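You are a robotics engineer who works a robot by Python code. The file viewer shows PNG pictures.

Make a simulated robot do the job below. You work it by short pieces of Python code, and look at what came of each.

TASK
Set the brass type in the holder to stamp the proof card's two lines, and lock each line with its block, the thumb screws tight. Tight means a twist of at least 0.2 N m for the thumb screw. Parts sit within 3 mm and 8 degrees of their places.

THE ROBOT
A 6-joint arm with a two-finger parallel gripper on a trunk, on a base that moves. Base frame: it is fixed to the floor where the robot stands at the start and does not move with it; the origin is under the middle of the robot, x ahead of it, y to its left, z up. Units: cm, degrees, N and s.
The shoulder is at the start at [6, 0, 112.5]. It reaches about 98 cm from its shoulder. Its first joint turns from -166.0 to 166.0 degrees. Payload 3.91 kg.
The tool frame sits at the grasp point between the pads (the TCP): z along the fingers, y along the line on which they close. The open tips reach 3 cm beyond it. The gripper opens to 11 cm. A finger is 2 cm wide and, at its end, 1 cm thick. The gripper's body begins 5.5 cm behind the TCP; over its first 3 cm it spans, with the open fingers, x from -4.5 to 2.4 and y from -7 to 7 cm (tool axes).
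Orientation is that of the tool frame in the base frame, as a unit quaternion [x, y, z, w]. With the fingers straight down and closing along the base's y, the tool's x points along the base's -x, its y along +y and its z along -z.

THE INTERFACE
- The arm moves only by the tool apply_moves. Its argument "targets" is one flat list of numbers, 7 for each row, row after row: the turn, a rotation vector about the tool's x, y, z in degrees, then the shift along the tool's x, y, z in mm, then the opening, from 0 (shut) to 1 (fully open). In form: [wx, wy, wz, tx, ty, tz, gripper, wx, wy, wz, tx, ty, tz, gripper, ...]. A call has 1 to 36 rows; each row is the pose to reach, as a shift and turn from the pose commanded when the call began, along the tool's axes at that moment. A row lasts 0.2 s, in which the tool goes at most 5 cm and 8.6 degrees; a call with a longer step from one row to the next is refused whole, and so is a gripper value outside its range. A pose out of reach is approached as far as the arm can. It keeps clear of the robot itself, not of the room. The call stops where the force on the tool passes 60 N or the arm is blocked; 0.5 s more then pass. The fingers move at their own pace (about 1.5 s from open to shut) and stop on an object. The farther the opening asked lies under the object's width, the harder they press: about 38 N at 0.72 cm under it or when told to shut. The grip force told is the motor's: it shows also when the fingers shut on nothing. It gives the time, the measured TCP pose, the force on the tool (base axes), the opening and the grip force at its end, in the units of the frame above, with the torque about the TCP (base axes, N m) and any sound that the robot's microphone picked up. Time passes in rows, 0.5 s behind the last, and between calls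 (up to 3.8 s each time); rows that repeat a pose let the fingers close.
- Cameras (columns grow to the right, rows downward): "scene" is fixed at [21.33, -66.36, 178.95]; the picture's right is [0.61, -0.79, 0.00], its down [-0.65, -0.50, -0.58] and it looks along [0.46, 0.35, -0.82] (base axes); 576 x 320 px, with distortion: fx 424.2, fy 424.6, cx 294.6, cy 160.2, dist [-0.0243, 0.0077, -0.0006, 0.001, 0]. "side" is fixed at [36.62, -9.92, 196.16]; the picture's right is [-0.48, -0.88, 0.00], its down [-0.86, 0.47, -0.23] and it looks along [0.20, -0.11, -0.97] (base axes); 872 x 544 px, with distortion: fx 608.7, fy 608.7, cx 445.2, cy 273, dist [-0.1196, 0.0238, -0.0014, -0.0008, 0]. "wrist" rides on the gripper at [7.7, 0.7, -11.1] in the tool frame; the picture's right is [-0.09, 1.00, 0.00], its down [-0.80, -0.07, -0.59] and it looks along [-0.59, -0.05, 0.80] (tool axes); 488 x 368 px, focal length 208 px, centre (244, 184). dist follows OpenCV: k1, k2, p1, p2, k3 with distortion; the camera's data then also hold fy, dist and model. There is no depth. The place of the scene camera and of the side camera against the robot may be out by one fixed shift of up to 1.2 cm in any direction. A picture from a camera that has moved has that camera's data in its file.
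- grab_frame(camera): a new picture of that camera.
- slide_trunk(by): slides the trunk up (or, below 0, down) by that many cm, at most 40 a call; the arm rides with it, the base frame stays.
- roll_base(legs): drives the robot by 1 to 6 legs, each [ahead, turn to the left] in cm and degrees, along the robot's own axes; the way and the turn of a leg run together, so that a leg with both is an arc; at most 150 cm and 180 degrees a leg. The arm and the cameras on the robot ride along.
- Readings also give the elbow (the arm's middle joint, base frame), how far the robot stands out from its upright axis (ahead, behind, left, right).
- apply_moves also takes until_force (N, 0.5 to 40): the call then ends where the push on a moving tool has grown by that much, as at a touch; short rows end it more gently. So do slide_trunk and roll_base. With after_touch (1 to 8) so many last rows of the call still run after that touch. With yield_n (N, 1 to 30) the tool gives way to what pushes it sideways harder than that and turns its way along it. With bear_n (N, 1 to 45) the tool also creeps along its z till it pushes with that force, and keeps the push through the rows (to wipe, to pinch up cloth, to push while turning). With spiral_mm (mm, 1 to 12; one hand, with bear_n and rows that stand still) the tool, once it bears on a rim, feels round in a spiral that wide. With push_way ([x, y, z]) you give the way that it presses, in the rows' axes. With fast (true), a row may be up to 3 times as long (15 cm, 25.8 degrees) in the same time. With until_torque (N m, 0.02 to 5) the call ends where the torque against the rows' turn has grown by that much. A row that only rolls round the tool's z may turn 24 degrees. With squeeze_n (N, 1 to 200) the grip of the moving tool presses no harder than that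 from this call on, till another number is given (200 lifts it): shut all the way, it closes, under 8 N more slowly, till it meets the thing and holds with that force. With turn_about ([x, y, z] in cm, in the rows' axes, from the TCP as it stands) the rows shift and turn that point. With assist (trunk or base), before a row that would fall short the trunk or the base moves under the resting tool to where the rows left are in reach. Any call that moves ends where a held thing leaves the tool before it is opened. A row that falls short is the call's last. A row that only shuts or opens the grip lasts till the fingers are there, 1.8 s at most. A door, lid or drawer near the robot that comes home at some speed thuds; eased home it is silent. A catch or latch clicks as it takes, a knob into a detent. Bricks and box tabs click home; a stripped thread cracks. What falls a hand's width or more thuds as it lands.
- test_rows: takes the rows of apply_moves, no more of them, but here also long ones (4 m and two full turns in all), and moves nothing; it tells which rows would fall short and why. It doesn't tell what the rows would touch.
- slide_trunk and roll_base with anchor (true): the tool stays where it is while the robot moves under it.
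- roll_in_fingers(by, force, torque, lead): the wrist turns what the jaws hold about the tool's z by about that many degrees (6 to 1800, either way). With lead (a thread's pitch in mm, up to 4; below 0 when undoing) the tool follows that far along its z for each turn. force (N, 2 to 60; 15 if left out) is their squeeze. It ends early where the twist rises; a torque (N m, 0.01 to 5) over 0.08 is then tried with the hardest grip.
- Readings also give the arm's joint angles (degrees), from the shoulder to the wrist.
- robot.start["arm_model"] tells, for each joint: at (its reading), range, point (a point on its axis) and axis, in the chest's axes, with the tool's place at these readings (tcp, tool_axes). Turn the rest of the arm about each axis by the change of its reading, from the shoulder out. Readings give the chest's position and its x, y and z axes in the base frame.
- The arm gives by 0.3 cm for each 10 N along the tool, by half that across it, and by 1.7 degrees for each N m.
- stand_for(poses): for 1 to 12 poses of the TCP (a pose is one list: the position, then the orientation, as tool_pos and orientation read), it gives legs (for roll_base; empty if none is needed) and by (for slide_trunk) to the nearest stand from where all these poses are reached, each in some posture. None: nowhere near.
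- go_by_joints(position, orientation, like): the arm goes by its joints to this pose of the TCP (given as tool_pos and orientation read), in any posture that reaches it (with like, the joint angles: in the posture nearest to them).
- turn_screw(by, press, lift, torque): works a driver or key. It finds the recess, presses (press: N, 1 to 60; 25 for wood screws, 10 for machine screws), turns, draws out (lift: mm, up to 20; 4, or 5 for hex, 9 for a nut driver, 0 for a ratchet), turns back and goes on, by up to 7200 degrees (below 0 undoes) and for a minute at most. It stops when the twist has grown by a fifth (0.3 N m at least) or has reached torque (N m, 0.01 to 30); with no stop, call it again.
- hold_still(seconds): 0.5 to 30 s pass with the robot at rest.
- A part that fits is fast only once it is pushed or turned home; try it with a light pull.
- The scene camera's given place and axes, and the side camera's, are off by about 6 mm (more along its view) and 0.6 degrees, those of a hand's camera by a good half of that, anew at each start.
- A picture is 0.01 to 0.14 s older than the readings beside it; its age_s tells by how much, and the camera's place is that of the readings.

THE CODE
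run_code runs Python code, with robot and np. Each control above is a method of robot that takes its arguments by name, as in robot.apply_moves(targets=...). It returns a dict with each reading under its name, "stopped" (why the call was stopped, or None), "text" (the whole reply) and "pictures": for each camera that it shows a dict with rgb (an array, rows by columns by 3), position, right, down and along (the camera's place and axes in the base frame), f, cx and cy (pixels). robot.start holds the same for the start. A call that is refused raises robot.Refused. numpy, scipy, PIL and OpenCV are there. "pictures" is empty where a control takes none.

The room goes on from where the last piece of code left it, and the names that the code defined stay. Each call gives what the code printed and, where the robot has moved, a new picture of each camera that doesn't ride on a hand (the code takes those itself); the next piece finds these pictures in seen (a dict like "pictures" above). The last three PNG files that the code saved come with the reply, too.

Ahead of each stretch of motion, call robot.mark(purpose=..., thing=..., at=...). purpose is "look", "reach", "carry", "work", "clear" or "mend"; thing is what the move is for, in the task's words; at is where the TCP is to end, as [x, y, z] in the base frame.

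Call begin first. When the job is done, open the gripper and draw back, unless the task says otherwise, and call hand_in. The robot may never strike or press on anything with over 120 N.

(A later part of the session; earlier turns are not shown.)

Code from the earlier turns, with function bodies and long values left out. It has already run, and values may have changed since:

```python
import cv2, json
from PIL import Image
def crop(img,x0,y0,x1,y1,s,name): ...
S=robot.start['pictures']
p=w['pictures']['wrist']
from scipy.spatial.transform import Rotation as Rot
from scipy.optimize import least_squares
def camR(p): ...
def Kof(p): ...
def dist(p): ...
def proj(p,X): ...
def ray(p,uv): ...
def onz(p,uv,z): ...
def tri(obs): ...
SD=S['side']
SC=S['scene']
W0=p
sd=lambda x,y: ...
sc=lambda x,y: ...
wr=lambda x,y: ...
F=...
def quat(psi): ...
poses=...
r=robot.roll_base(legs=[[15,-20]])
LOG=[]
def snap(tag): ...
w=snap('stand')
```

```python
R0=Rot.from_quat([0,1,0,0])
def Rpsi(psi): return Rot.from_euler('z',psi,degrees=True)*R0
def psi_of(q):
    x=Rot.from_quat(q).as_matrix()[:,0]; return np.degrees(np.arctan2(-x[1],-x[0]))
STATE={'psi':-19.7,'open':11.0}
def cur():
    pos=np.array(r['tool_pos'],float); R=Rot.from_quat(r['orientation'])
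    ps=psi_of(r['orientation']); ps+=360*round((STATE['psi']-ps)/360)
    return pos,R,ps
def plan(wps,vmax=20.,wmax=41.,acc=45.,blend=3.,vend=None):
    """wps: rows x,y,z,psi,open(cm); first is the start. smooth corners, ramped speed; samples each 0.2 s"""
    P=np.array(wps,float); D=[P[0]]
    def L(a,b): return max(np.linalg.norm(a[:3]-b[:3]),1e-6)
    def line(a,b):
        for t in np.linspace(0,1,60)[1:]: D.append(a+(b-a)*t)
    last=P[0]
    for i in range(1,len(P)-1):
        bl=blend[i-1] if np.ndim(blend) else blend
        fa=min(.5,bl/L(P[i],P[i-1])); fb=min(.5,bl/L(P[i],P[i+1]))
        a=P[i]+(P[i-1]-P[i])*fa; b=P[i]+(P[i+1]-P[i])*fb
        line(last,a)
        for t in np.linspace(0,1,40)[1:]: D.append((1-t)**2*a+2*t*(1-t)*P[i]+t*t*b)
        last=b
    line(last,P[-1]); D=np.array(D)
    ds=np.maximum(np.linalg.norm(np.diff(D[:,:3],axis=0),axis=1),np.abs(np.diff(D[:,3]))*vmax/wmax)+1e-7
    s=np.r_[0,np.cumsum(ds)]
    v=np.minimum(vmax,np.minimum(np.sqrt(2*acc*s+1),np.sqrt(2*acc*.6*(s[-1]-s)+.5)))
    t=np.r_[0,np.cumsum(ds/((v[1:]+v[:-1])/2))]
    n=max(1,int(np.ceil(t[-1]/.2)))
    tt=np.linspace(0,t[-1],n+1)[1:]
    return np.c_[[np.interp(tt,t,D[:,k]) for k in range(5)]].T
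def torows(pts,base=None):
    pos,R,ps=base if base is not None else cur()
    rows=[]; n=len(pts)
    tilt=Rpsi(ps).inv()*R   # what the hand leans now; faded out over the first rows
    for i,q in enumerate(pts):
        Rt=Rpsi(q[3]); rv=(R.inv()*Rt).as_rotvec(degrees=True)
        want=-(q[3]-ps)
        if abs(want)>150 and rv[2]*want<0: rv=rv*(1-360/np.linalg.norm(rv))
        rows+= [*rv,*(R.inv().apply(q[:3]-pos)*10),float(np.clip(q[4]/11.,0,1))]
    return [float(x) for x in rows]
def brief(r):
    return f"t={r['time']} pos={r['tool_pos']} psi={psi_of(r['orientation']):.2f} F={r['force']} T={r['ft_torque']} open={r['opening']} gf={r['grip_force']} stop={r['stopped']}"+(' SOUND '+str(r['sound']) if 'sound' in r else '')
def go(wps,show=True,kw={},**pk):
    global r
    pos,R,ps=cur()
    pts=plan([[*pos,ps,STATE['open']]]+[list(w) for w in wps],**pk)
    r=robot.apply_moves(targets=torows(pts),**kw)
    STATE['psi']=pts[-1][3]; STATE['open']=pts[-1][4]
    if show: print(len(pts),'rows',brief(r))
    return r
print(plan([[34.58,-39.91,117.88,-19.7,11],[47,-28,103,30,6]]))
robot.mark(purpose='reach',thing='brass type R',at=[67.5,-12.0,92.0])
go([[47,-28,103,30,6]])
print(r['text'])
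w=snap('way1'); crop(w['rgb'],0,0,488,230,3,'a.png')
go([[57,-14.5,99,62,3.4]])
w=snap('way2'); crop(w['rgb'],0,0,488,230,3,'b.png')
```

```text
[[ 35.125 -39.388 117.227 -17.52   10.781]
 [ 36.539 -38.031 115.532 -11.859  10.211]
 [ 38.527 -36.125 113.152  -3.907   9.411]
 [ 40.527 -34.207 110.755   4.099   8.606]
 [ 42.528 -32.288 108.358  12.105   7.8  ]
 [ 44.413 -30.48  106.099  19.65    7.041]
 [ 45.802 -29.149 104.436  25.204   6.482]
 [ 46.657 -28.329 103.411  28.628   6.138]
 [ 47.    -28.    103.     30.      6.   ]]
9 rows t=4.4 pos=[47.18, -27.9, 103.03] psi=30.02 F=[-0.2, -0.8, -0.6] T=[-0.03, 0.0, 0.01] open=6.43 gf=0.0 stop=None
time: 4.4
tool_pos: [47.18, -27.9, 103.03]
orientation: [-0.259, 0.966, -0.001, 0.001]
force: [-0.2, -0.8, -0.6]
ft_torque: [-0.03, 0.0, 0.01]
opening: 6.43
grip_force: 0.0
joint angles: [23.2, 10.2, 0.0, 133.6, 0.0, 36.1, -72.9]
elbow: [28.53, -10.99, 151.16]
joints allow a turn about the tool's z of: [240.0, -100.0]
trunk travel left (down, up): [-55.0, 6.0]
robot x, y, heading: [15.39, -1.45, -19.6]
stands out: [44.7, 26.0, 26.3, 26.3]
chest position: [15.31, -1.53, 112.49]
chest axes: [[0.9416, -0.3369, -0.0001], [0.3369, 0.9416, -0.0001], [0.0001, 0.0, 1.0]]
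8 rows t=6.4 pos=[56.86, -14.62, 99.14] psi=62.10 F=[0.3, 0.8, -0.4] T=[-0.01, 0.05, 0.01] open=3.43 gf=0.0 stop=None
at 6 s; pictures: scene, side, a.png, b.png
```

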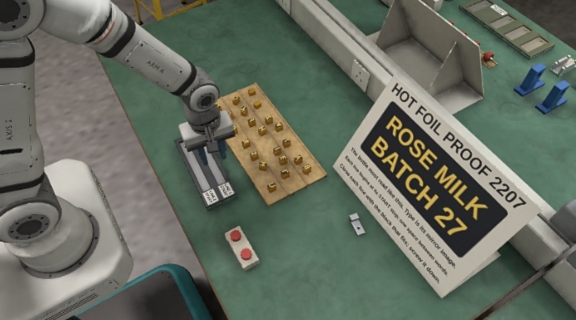

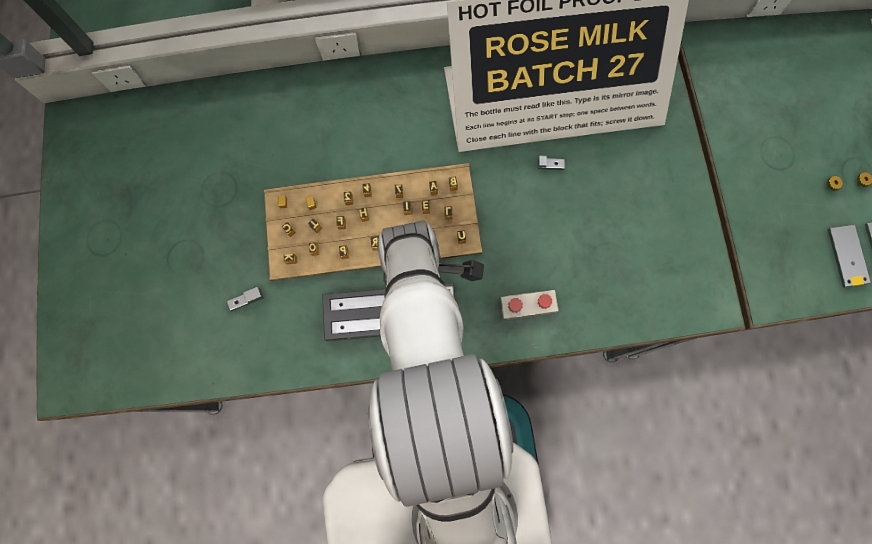

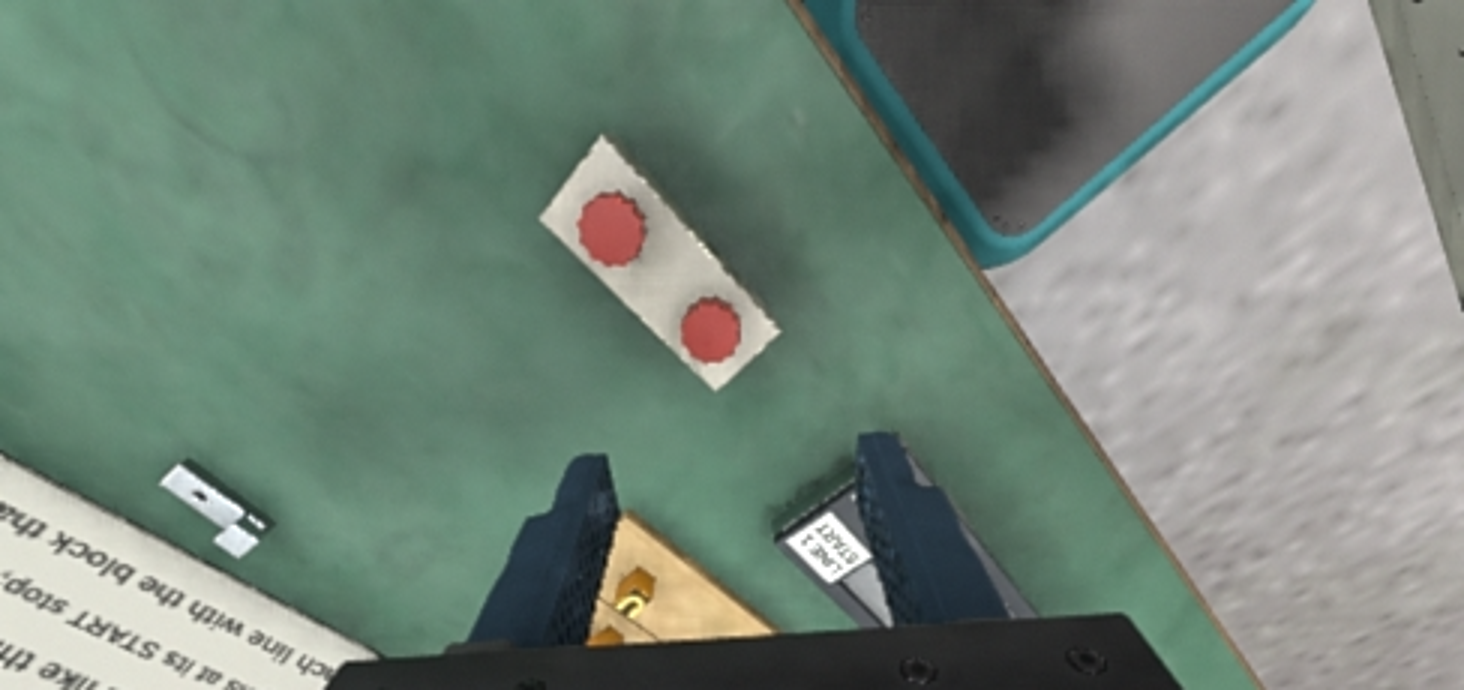

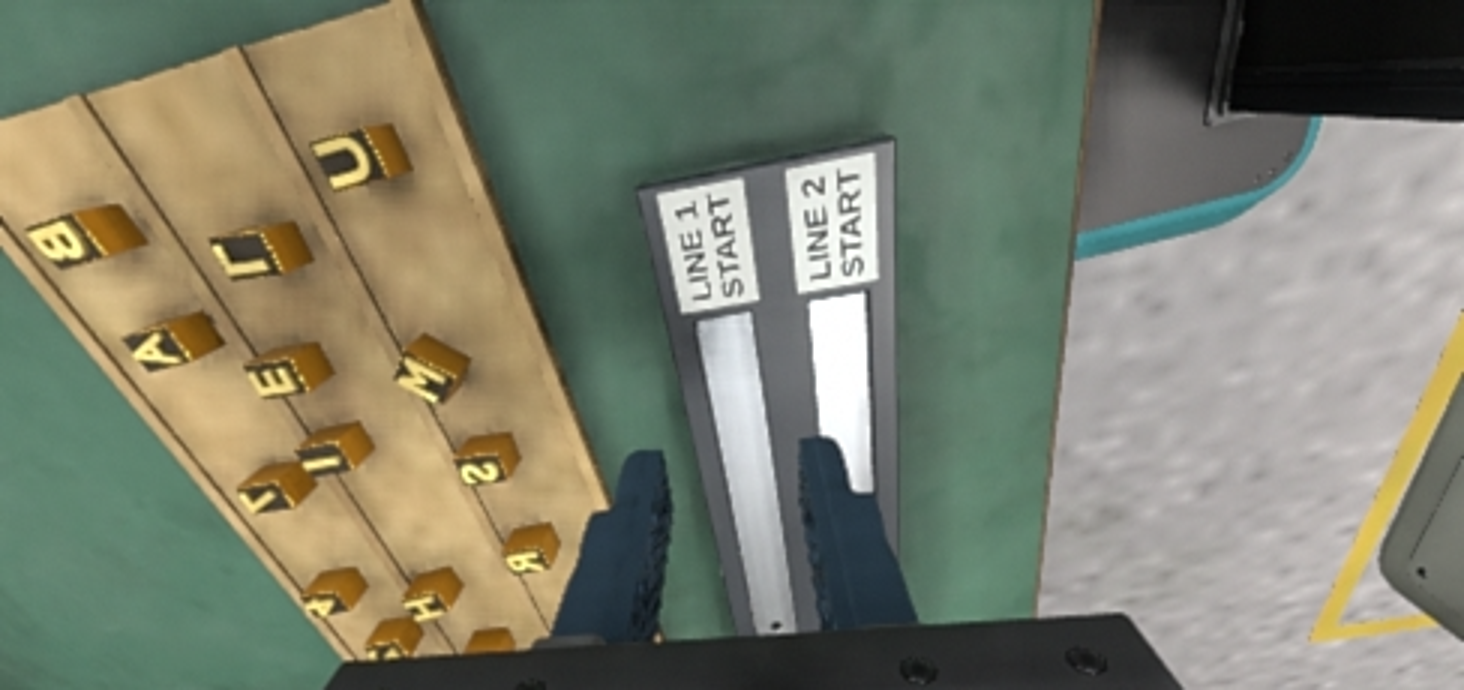

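```python
for w in LOG:
    Rt=Rot.from_quat(w['q']); print(w['tag'],Rt.inv().apply(w['position']-w['tp']), (Rt.inv()*Rot.from_matrix(camR(w).T)).as_rotvec(degrees=True), w['position'])
w2=robot.grab_frame(camera='wrist'); print(w2['text'], w2['taken']); print(repr(w2['pictures']['wrist']['position']), w2['pictures']['wrist']['right'].tolist())
print(np.abs(w2['pictures']['wrist']['rgb'].astype(int)-LOG[-1]['rgb']).mean())
crop(LOG[3]['rgb'],190,30,320,220,7,'a.png')
crop(LOG[3]['rgb'],0,0,210,220,6,'b.png')
crop(LOG[1]['rgb'],270,90,488,215,7,'c.png')
import subprocess; print(subprocess.run('fc-list | head -30',shell=True,capture_output=True,text=True).stdout)
```

```text
start [  7.56   0.57 -11.08] [-27.591 -30.13   91.456] [ 23.65 -28.92 129.04]
stand [  7.53   0.65 -11.11] [-27.611 -30.157  91.469] [ 27.71 -36.76 128.99]
way1 [  7.812   0.696 -11.113] [-27.566 -30.101  91.614] [ 40.04 -31.19 114.13]
way2 [  7.69    0.737 -10.966] [-27.555 -30.318  91.565] [ 52.63 -21.06 110.12]
taken 
array([ 52.63, -21.06, 110.12]) [-0.8381, 0.5456, -0.0009]
2.6063550576146355
at 6 s; pictures: a.png, b.png, c.png
```

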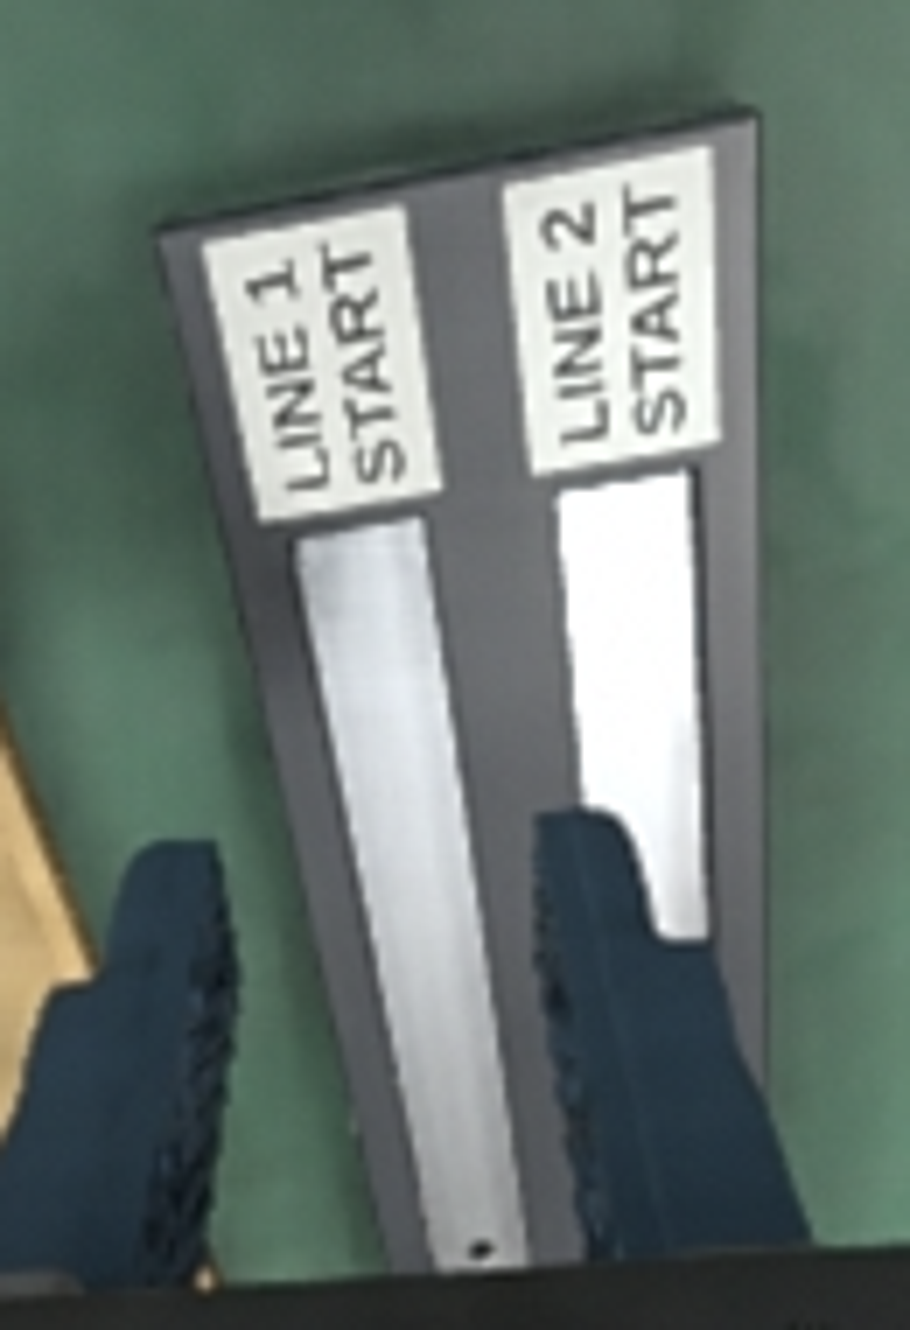

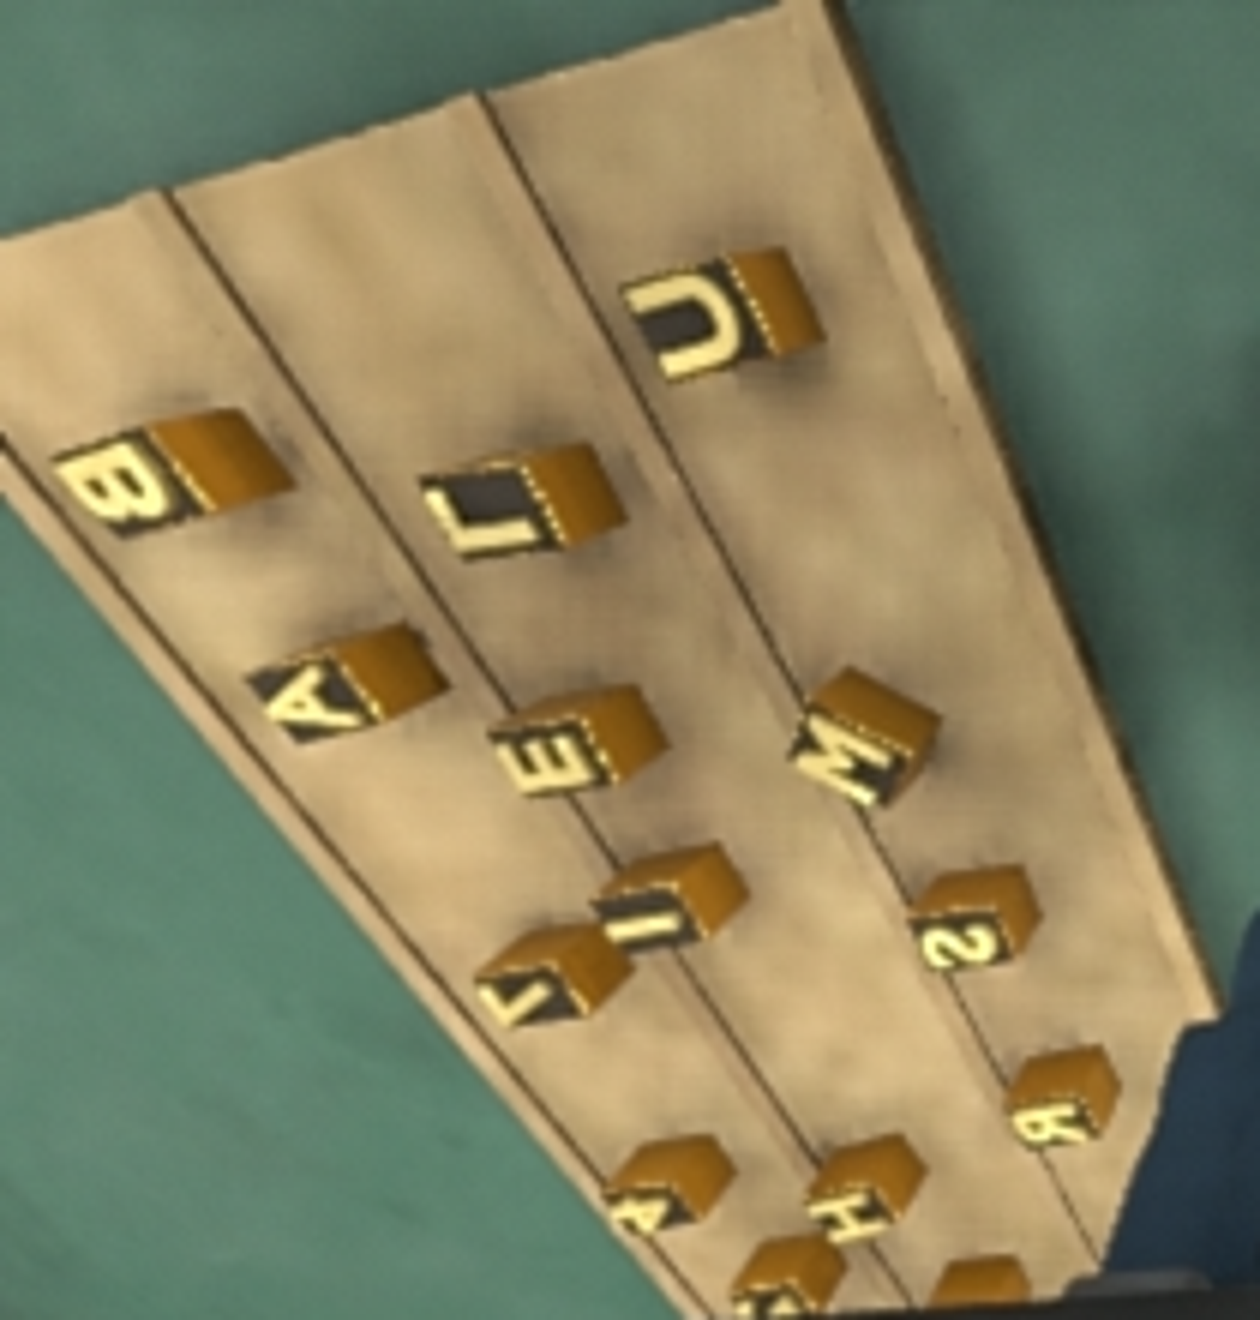

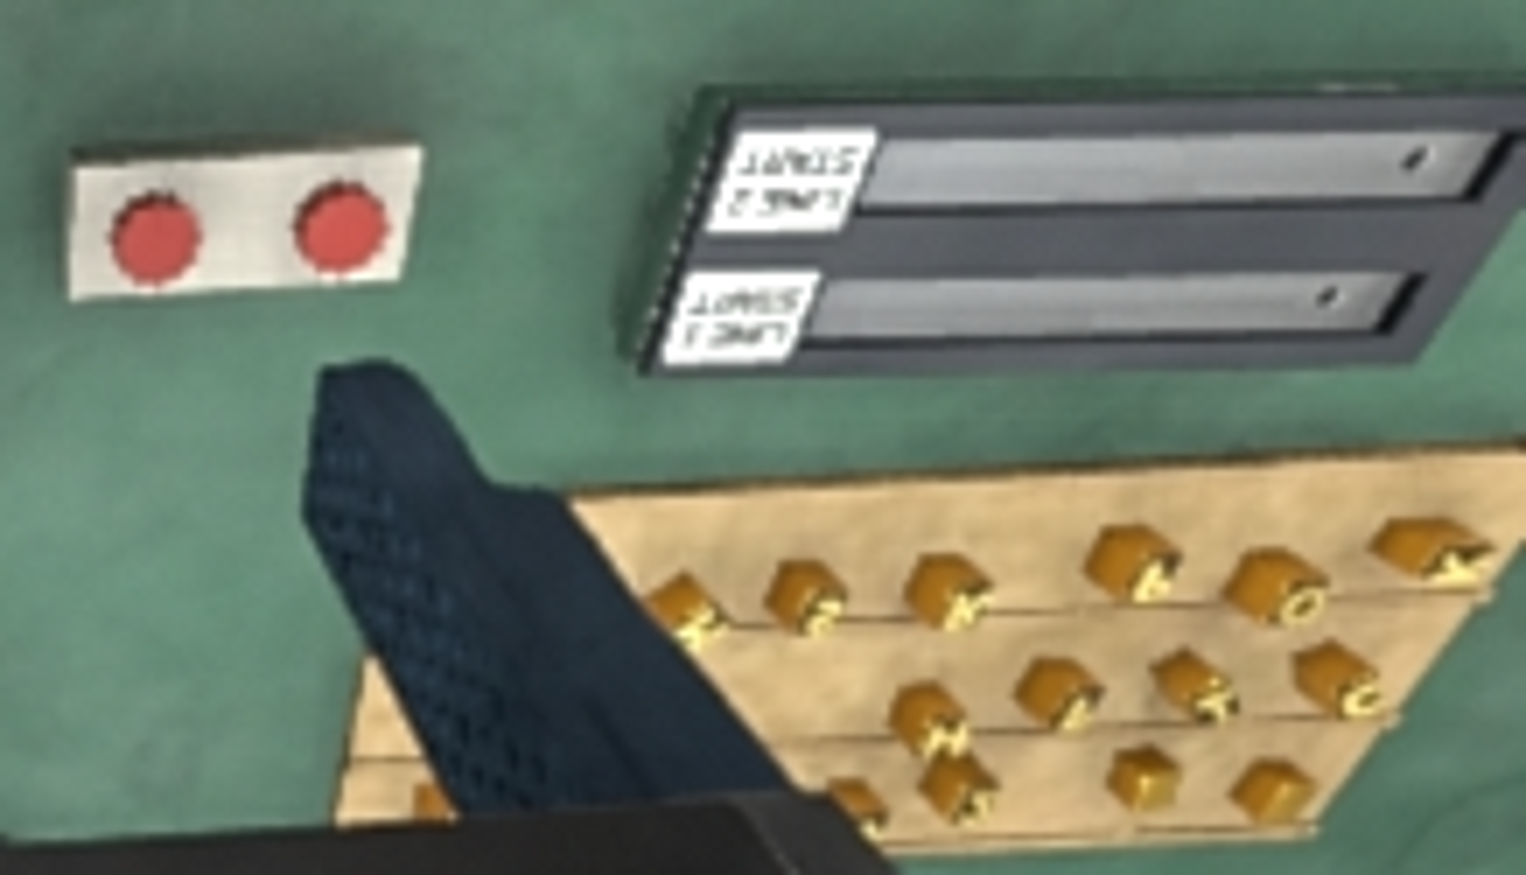

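```python
def cp(x0,y0,s): return lambda x,y:np.array([x0+(x+.5)/s-.5,y0+(y+.5)/s-.5])
OBS=[]
def add(cam,f,d):
    for k,v in d.items(): OBS.append((cam,k,f(*v)))
add(3,cp(190,30,7),dict(L1UR=(202,243),L1DR=(405,204),L1DL=(442,490),L1UL=(259,523),L2UR=(502,186),L2DR=(712,145),L2DL=(721,440),L2UL=(533,476),hole1=(481,1248)))
add(3,cp(0,0,6),dict(U=(700,318),B=(135,482),A=(315,702),L=(492,510),E=(552,760),I=(648,922),S=(962,941),R=(1052,1124),M=(851,758),H=(848,1214),n7=(528,995)))
add(1,cp(270,90,7),dict(L2DR=(737,129),L2DL=(879,128),L2UL=(840,232),L2UR=(704,233),L1DR=(689,271),L1DL=(823,271),L1UL=(790,362),L1UR=(661,363),hole2=(1414,158),hole1=(1326,295),scrA=(342,231),scrB=(156,241),stNR=(75,168),stNL=(424,146),stFL=(402,279),stFR=(69,301),O=(1302,602),C=(1358,697),R=(966,608),S=(820,613),H=(947,737),K=(1460,564)))
add('side',cp(315,275,9),dict(L1UL=(1051,118),L1UR=(1240,100),L1DR=(1252,241),L1DL=(1063,257),L2UL=(1067,324),L2UR=(1258,306),L2DR=(1271,449),L2DL=(1079,467),hole1=(234,266),hole2=(245,471)))
add('scene',cp(168,122,12),dict(L1UL=(725,718),L1UR=(797,858),L1DR=(672,915),L1DL=(601,768),L2UL=(539,797),L2UR=(608,945),L2DR=(484,1000),L2DL=(415,853),hole1=(381,229),hole2=(209,298)))
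add(2,cp(0,0,3),dict(stNR=(603,135),stNL=(780,331),stFL=(717,391),stFR=(540,217),scrB=(612,230),scrA=(711,331),blkShole=(200,495),L1UR=(786,541),L1DR=(829,512),L1UL=(830,584),trayNR=(624,513)))
add(0,wr,dict(scrA=(506,322),scrB=(460,311),stNR=(445,288),stNL=(530,308),stFL=(521,337),stFR=(438,318),trayNR=(512,390)))
for k,(a,b) in F.items():
    if k in('scrA','scrB','blkShole','blkLhole','trayFL','trayFR','trayNR','trayNL','sp1'):
        OBS.append(('side',k,sd(*a)));OBS.append(('scene',k,sc(*b)))
add('side',sd,dict(stNR=(1374,684),stNL=(1154,714),stFL=(1143,628),stFR=(1360,600)))
add('scene',sc,dict(stNR=(421,1042),stNL=(321,869),stFL=(395,830),stFR=(494,1000),U=(559,625),B=(734,535),K=(292,229),A=(692,487),L=(626,559),E=(615,493),I=(586,444),S=(471,469),R=(429,408),M=(516,520),H=(511,345),n7=(634,404),O=(346,268),C=(380,192),T=(420,247),n2=(545,290),sp2=(487,214)))
add('side',cp(255,160,11),dict(C=(352,748),T=(644,702),K=(379,1072),O=(634,962),n2=(1020,402),H=(1192,582),sp2=(606,457)))
add('side',cp(365,155,11),dict(U=(1061,885),B=(968,298),A=(752,343),L=(918,617),E=(669,550),I=(460,562),S=(398,918),R=(111,960),M=(640,874),n7=(370,375)))
def adj(p,d,m=None):
    q=dict(p); R=camR(p); pos=np.array(p['position'],float)
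    if m is not None:
        pos=pos+m[:3]@R; R=Rot.from_rotvec(m[3:],degrees=True).as_matrix()@R
    pos=pos+d[:3]; R=R@Rot.from_rotvec(d[3:],degrees=True).as_matrix().T
    q['position']=pos;q['right'],q['down'],q['along']=R; return q
names=sorted({o[1] for o in OBS}); cams=['side','scene',0,1,2,3]
rawc={'side':SD,'scene':SC,**{i:LOG[i] for i in range(4)}}
X0=np.array([tri([(rawc[c],uv) for c,k,uv in OBS if k==n])[0] for n in names])
tops=[i for i,n in enumerate(names) if len(n)==1 or n in('n2','n7')]; labs=[i for i,n in enumerate(names) if n[:2] in('L1','L2')]
def unpack(x):
    m=x[:6]; C={c:adj(rawc[c],x[6+6*i:12+6*i],None if isinstance(c,str) else m) for i,c in enumerate(cams)}
    return m,C,x[42:].reshape(-1,3)
def res(x):
    m,C,X=unpack(x); o=[]
    for c in cams:
        ii=[(names.index(k),uv) for cc,k,uv in OBS if cc==c]
        o.append(((proj(C[c],X[[i for i,_ in ii]])-np.array([u for _,u in ii]))/.35).ravel())
    o+=[m[:3]/.25,m[3:]/.3]
    for i,c in enumerate(cams):
        d=x[6+6*i:12+6*i]; o+=[d[:3]/(.8 if i<2 else .07),d[3:]/(.5 if i<2 else .08)]
    o+=[(X[tops,2]-X[tops,2].mean())/.03,(X[labs,2]-X[labs,2].mean())/.02]
    return np.concatenate(o)
sol=least_squares(res,np.r_[np.zeros(42),X0.ravel()],loss='soft_l1')
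MNT,CAM,X=unpack(sol.x); print('mount',MNT,'cost',sol.cost,len(sol.fun)); print(sol.x[6:42].reshape(-1,6))
cov=np.linalg.inv(sol.jac.T@sol.jac); print('sd mount',np.sqrt(np.diag(cov))[:6])
PT=dict(zip(names,X))
for n in names: print(n,PT[n],np.round([np.abs(proj(CAM[c],PT[n])[0]-uv).max() for c,k,uv in OBS if k==n],1))
```

```text
mount [-0.175 -0.254 -0.435 -0.313 -0.222 -0.004] cost 43.49992338660018 346
[[ 0.266  0.782 -0.981  0.258  0.165 -0.039]
 [-0.078 -0.316 -0.082  0.037 -0.326  0.029]
 [-0.019  0.002 -0.013  0.008  0.029 -0.036]
 [ 0.01   0.012  0.003  0.005 -0.019 -0.048]
 [-0.014 -0.018  0.013 -0.024 -0.001  0.088]
 [ 0.021  0.002  0.002  0.013  0.008  0.023]]
sd mount [0.172 0.295 0.422 0.191 0.171 0.188]
A [ 74.691 -26.756  86.955] [0.1 0.1 0.3]
B [ 73.559 -30.432  86.951] [0.1 0.2 0.2]
C [80.544  1.14  86.943] [0.3 0.1 0.3]
E [ 71.998 -23.689  86.952] [0.2 0.4 0.2]
H [ 76.283 -12.729  86.956] [0.3 0.2 0.  0.1]
I [ 73.497 -20.483  86.951] [0.  0.1 0.2]
K [75.154  3.245 86.956] [0.6 0.2 0.1]
L [ 68.899 -26.897  86.951] [0.1 0.1 0.1]
L1DL [ 54.911 -16.024  86.776] [0.1 0.3 0.2 0.5]
L1DR [ 53.361 -19.564  86.77 ] [0.1 0.5 0.1 0.2 0.2]
L1UL [ 57.565 -17.152  86.778] [0.2 0.5 0.4 0.1 0.3]
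L1UR [ 56.007 -20.718  86.771] [0.1 0.1 0.  0.2 0.1]
L2DL [ 51.    -14.337  86.775] [0.2 0.2 0.1 0.3]
L2DR [ 49.474 -17.873  86.768] [0.1 0.7 0.1 0.3]
L2UL [ 53.654 -15.457  86.777] [0.2 0.7 0.1 0.2]
L2UR [ 52.125 -19.021  86.772] [0.1 0.5 0.1 0.5]
M [ 67.183 -20.588  86.948] [0.1 0.6 0.1]
O [74.798 -1.403 86.952] [0.2 0.2 0.1]
R [ 70.123 -12.058  86.953] [0.2 0.1 0.1 0.1]
S [ 68.356 -16.622  86.943] [0.2 0.5 0.  0.5]
T [78.835 -3.584 86.947] [0.5 0.1]
U [ 63.56  -26.754  86.952] [0.2 0.3 0.3]
blkLhole [72.78  15.858 85.194] [0. 0.]
blkShole [ 68.088 -50.496  84.769] [0.2 0.1 0.1]
hole1 [62.922 -1.223 85.802] [0.4 0.2 0.1 0.3]
hole2 [59.033  0.456 85.947] [0.1 0.1 0.2]
n2 [ 80.591 -11.603  86.95 ] [0.1 0. ]
n7 [ 77.237 -20.767  86.945] [0.2 0.1 0.3]
scrA [ 47.481 -28.931  86.962] [0.1 0.1 0.3 0.1 0.1]
scrB [ 45.522 -34.03   87.03 ] [0.2 0.1 0.3 0.  0.2]
sp1 [86.15  -0.241 86.683] [0.1 0.1]
sp2 [83.292 -4.878 86.622] [0. 0.]
stFL [ 50.126 -27.466  86.143] [0.1 0.  0.8 0.1 0.3]
stFR [ 46.506 -36.899  86.149] [0.4 0.2 0.5 0.2 0.4]
stNL [ 46.465 -26.018  85.883] [0.2 0.1 0.2 0.  0.1]
stNR [ 42.845 -35.496  85.939] [0.1 0.2 0.7 0.1 0.4]
trayFL [90.433  2.047 85.094] [0.  0.1]
trayFR [ 76.049 -35.348  85.12 ] [0. 0.]
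trayNL [73.71   8.531 84.982] [0.2 0.3]
trayNR [ 59.431 -28.958  84.67 ] [0.5 0.6 0.2 0.5]
at 6 s; pictures: none, as the robot has not moved
```

```python
def cropg(img,x0,y0,x1,y1,s,name,g=.6):
    a=(255*(img/255.)**g).astype(np.uint8); crop(a,x0,y0,x1,y1,s,name)
cropg(LOG[1]['rgb'],130,135,200,215,12,'a.png')
cropg(LOG[1]['rgb'],300,130,370,210,12,'b.png')
cropg(LOG[2]['rgb'],170,135,320,215,9,'c.png')
```

```text
at 6 s; pictures: a.png, b.png, c.png
```

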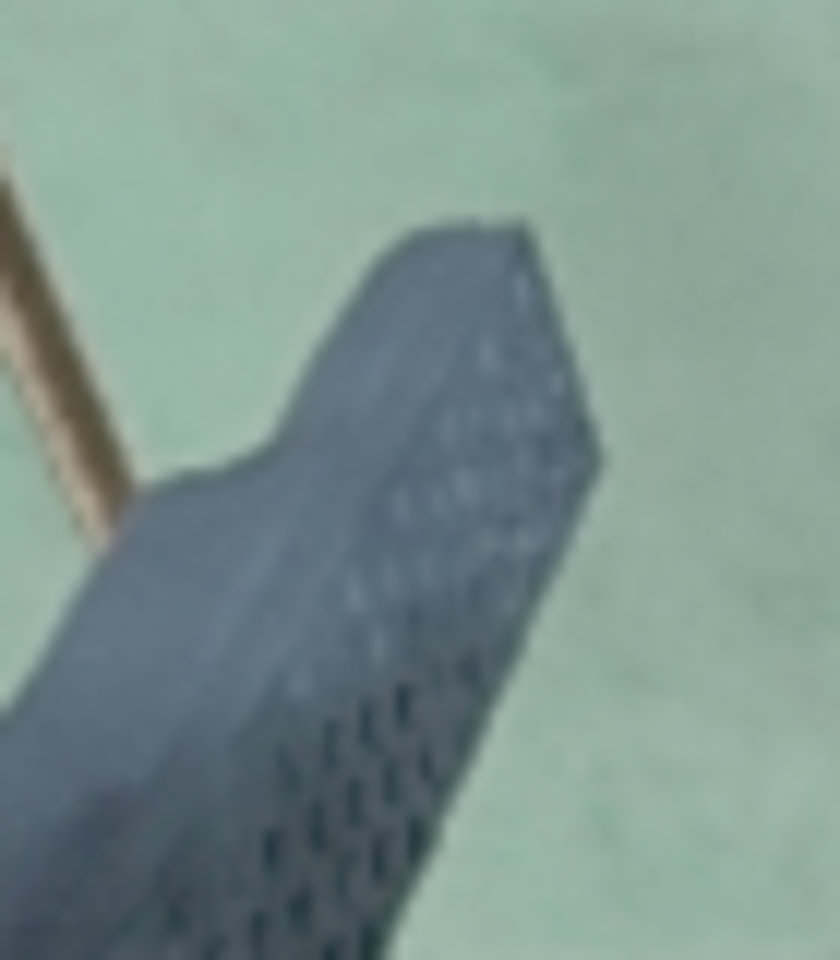

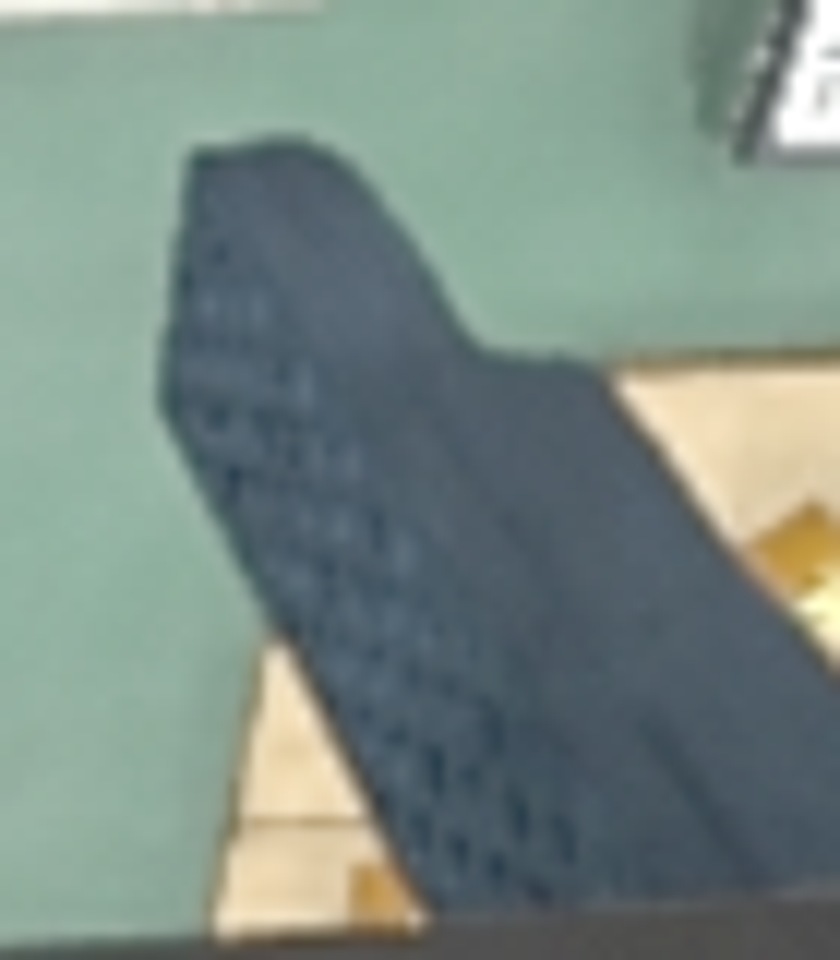

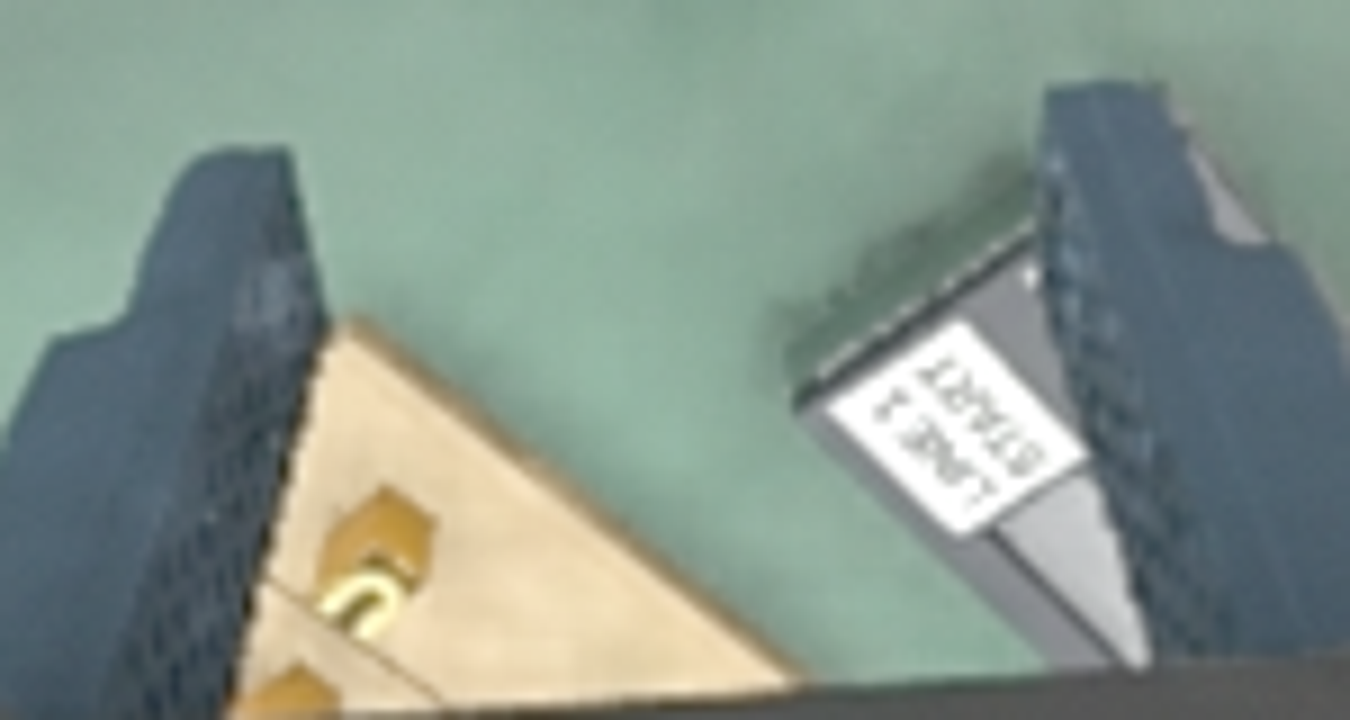

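```python
Rm=Rot.from_rotvec([-27.58,-30.15,91.51],degrees=True).as_matrix().T  # rows: cam axes in tool frame
print(Rm)
WT=dict(position=np.array([7.67,.67,-11.08]),right=Rm[0],down=Rm[1],along=Rm[2],f=208.4,cx=244.,cy=184.)
fa=cp(130,135,12);fb=cp(300,130,12);fc=cp(170,135,9);fd=cp(190,30,7)
FO=[(1,-1,0,fa(525,220)),(-1,-1,0,fa(603,460)),(1,1,0,fb(190,151)),(-1,1,0,fb(159,405)),
    (1,-1,1,fc(289,147)),(-1,-1,1,fc(331,328)),(1,1,1,fc(1045,88)),(1,-1,2,fd(216,840)),(1,1,2,fd(537,815))]
def fres(m,e):
    c=adj(WT,np.zeros(6),m); op=[11+e[2],6+e[3],3.4+e[4]]
    P=[[sx*e[0],sy*op[k]/2,e[1]] for sx,sy,k,_ in FO]
    return (proj(c,P)-np.array([u for *_,u in FO]))
print(fres(np.zeros(6),[1,3,0,0,0]))
def res2(x):
    e=x[-5:]
    return np.r_[res(x[:-5]),fres(x[:6],e).ravel()/.3,(e[0]-1)/.1,(e[1]-3)/.05,e[2:]/.05]
sol=least_squares(res2,np.r_[sol.x,1,3,0,0,0],loss='soft_l1')
MNT,CAM,X=unpack(sol.x[:-5]); print('mount',MNT,'e',sol.x[-5:],'cost',sol.cost); print(sol.x[6:42].reshape(-1,6)); print(fres(MNT,sol.x[-5:]))
cov=np.linalg.inv(sol.jac.T@sol.jac); print('sd mount',np.sqrt(np.diag(cov))[:6])
PT=dict(zip(names,X))
for n in names: print(n,PT[n])
print(adj(WT,np.zeros(6),MNT))
```

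```text
[[-0.088  0.996  0.   ]
 [-0.801 -0.071 -0.594]
 [-0.592 -0.053  0.804]]
[[-3.509 -3.436]
 [-2.582 -1.099]
 [ 3.594 -4.831]
 [ 2.969 -1.975]
 [ 1.042 -4.13 ]
 [ 1.52  -1.537]
 [-1.604 -4.197]
 [-0.377 -4.225]
 [-0.137 -4.406]]
mount [-0.085 -0.046 -0.599 -0.321 -0.284  0.14 ] e [ 0.926  3.004 -0.069  0.437  0.106] cost 55.288344667407
[[ 0.261  0.842 -0.93   0.239  0.17   0.11 ]
 [ 0.064 -0.183 -0.02   0.038 -0.351  0.181]
 [-0.023 -0.006 -0.016 -0.     0.036 -0.042]
 [ 0.003  0.028  0.     0.02  -0.014 -0.044]
 [-0.008 -0.024  0.016 -0.026 -0.004  0.085]
 [ 0.026  0.     0.005  0.015  0.007  0.021]]
[[ 0.032  0.193]
 [-0.167  0.074]
 [ 0.121 -0.034]
 [-0.014  0.003]
 [ 0.136 -0.019]
 [ 0.009  0.012]
 [-0.153  0.073]
 [ 0.157 -0.152]
 [-0.116 -0.1  ]]
sd mount [0.038 0.053 0.15  0.161 0.124 0.093]
A [ 74.628 -26.588  87.283]
B [ 73.509 -30.258  87.278]
C [80.388  1.251 87.27 ]
E [ 71.933 -23.536  87.279]
H [ 76.176 -12.593  87.283]
I [ 73.419 -20.334  87.278]
K [75.006  3.336 87.283]
L [ 68.85  -26.743  87.279]
L1DL [ 54.869 -15.937  87.1  ]
L1DR [ 53.332 -19.471  87.094]
L1UL [ 57.518 -17.054  87.102]
L1UR [ 55.975 -20.615  87.095]
L2DL [ 50.964 -14.264  87.099]
L2DR [ 49.452 -17.795  87.092]
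L2UL [ 53.613 -15.374  87.101]
L2UR [ 52.098 -18.932  87.096]
M [ 67.12  -20.455  87.275]
O [74.665 -1.3   87.279]
R [ 70.029 -11.941  87.28 ]
S [ 68.28  -16.496  87.27 ]
T [78.697 -3.465 87.274]
U [ 63.524 -26.615  87.279]
blkLhole [72.605 15.908 85.529]
blkShole [ 68.096 -50.283  85.124]
hole1 [62.82  -1.151 86.127]
hole2 [58.935  0.514 86.276]
n2 [ 80.471 -11.458  87.278]
n7 [ 77.151 -20.607  87.272]
scrA [ 47.492 -28.83   87.287]
scrB [ 45.551 -33.923  87.356]
sp1 [85.98  -0.113 87.02 ]
sp2 [83.144 -4.744 86.957]
stFL [ 50.127 -27.362  86.472]
stFR [ 46.541 -36.781  86.479]
stNL [ 46.472 -25.927  86.21 ]
stNR [ 42.885 -35.393  86.265]
trayFL [90.244  2.179 85.439]
trayFR [ 76.001 -35.155  85.46 ]
trayNL [73.551  8.603 85.318]
trayNR [ 59.41  -28.826  85.007]
{'position': array([  8.069,   0.62 , -11.534]), 'right': array([-0.083,  0.997, -0.002]), 'down': array([-0.805, -0.069, -0.59 ]), 'along': array([-0.588, -0.047,  0.808]), 'f': 208.4, 'cx': 244.0, 'cy': 184.0}
at 6 s; pictures: none, as the robot has not moved
```

```python
from scipy.special import ndtr
from scipy import ndimage as ndi
def wcam(w): return adj(w,np.zeros(6),MNT)
def boxpts(x,y,yaw,w,l,z0,z1):
    # yaw = heading of the glyph's "up" in the base frame
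    c,s=np.cos(np.radians(yaw)),np.sin(np.radians(yaw)); up=np.array([c,s]); le=np.array([-s,c])
    q=np.array([[x,y]+a*up*l/2+b*le*w/2 for a,b in((1,1),(-1,1),(-1,-1),(1,-1))])
    return np.r_[np.c_[q,[z0]*4],np.c_[q,[z1]*4]]
def polycov(uv,G,sig):
    c=uv.mean(0); cov=1.
    for i in range(len(uv)):
        a,b=uv[i],uv[(i+1)%len(uv)]; n=np.array([b[1]-a[1],a[0]-b[0]]); n/=np.linalg.norm(n)+1e-9
        if n@(c-a)<0:n=-n
        cov=cov*ndtr((G-a)@n/sig)
    return cov
def orange(rgb):
    return rgb.astype(float)@np.array([.686,-.361,-.632])
def sidecov(cam,B,G,sig):
    uv=proj(cam,B); cen=B.mean(0); out=[]
    for i in range(4):
        j=(i+1)%4; fc_=B[[i,j,j+4,i+4]].mean(0); n=fc_-cen; n[2]=0
        if n@(cam['position']-fc_)>0: out.append((i,uv[[i,j,j+4,i+4]]))
    return out,uv
def rastcov(polys,G,x0,y0,W,H,sig):
    out=[]
    for uv in polys:
        ss=3; yy,xx=np.mgrid[0:H*ss,0:W*ss]; g=np.stack([x0+(xx+.5)/ss-.5,y0+(yy+.5)/ss-.5],-1)
        c=polycov(uv,g,.2).reshape(H,ss,W,ss).mean((1,3)); out.append(ndi.gaussian_filter(c,sig))
    return out
def window(cam,B,pad=4):
    uv=proj(cam,B); H,W=cam['rgb'].shape[:2]
    x0,y0=np.maximum(np.floor(uv.min(0)-pad),0).astype(int); x1,y1=np.minimum(np.ceil(uv.max(0)+pad),[W,H]).astype(int)
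    m=np.zeros((y1-y0,x1-x0),np.uint8); cv2.fillConvexPoly(m,cv2.convexHull(np.round(uv-[x0,y0]).astype(np.int32)),1)
    m=cv2.dilate(m,np.ones((2*pad-1,)*2,np.uint8))>0
    a=cam['rgb'][y0:y1,x0:x1].astype(int); blue=ndi.binary_dilation((a[...,2]>a[...,0]+8)&(a.sum(-1)<330),iterations=2)
    return x0,y0,x1-x0,y1-y0,m&~blue
def boxres(cam,B,win,sig=.8,plain=False):
    x0,y0,W,H,m=win; f=orange(cam['rgb'][y0:y0+H,x0:x0+W])
    sides,uv=sidecov(cam,B,None,sig); polys=[s for _,s in sides]
    cs=rastcov(polys+[uv[4:]],None,x0,y0,W,H,sig)
    ar=[c.sum() for c in cs[:-1]]
    cols=[sum(cs[:-1]),cs[-1],np.ones_like(f)]
    if len(ar)==2 and min(ar)>40: cols.append(cs[0])
    A=np.stack([c[m] for c in cols],1); co=np.linalg.lstsq(A,f[m],rcond=None)[0]
    return (A@co-f[m])/4
def draw(cam,segs,box,s,name,g=1):
    x0,y0,x1,y1=[int(v) for v in box]; x0=max(x0,0);y0=max(y0,0)
    a=cam['rgb'][y0:y1,x0:x1]; a=(255*(a/255.)**g).astype(np.uint8)
    im=cv2.resize(a,None,fx=s,fy=s,interpolation=cv2.INTER_CUBIC)
    for P in segs:
        uv=(proj(cam,P)-[x0,y0]+.5)*s-.5
        cv2.polylines(im,[np.round(uv*16).astype(np.int32)],False,(255,0,255),1,cv2.LINE_AA,4)
    if name: Image.fromarray(im).save(name)
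    return im
def boxsegs(B): return [B[[0,1,2,3,0]],B[[4,5,6,7,4]]]+[B[[i,i+4]] for i in range(4)]
YAW0=dict(U=0,B=2,A=2,L=180,E=180,I=0,S=0,R=0,M=-38,H=5,n7=0,n2=2,O=-3,K=88,C=33,T=-140)
PC={k:np.array([*PT[k][:2],-24+v]) for k,v in YAW0.items()}
fitk=['U','B','A','L','E','M','S','R']; DIM=np.array([1.4,1.9,85.3,87.2])
for it in range(2):
    views=[(k,c) for k in fitk for c in(3,'side','scene')]+[('S',1),('R',1)]
    wins={(k,c):window(CAM[c],boxpts(*PC[k],*DIM),3) for k,c in views}
    def rr(x):
        return np.concatenate([boxres(CAM[c],boxpts(*x[4+3*fitk.index(k):7+3*fitk.index(k)],*x[:4]),wins[k,c]) for k,c in views])
    s_=least_squares(rr,np.r_[DIM,np.concatenate([PC[k] for k in fitk])],diff_step=None,x_scale=np.r_[[.1]*4,[.1,.1,3]*len(fitk)],max_nfev=12,loss='soft_l1')
    DIM=s_.x[:4]
    for i,k in enumerate(fitk): PC[k]=s_.x[4+3*i:7+3*i]
    print(DIM,np.sqrt(np.mean(s_.fun**2)))
for k in fitk: print(k,PC[k],PC[k][:2]-PT[k][:2])
draw(CAM[3],sum([boxsegs(boxpts(*PC[k],*DIM)) for k in fitk],[]),(0,30,200,200),7,'a.png');
```

```text
[ 1.319  1.902 85.357 87.309] 1.5979063242695348
[ 1.319  1.902 85.357 87.309] 1.6061996942207422
U [ 63.55  -26.626 -19.064] [ 0.026 -0.011]
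B [ 73.55  -30.3   -18.765] [ 0.041 -0.041]
A [ 74.604 -26.622 -19.298] [-0.024 -0.034]
L [ 68.867 -26.712 155.414] [0.017 0.031]
E [ 71.891 -23.551 154.872] [-0.042 -0.015]
M [ 67.144 -20.54  -65.936] [ 0.024 -0.085]
S [ 68.232 -16.53  -24.877] [-0.048 -0.033]
R [ 70.026 -11.957 -20.401] [-0.003 -0.016]
at 6 s; pictures: a.png
```

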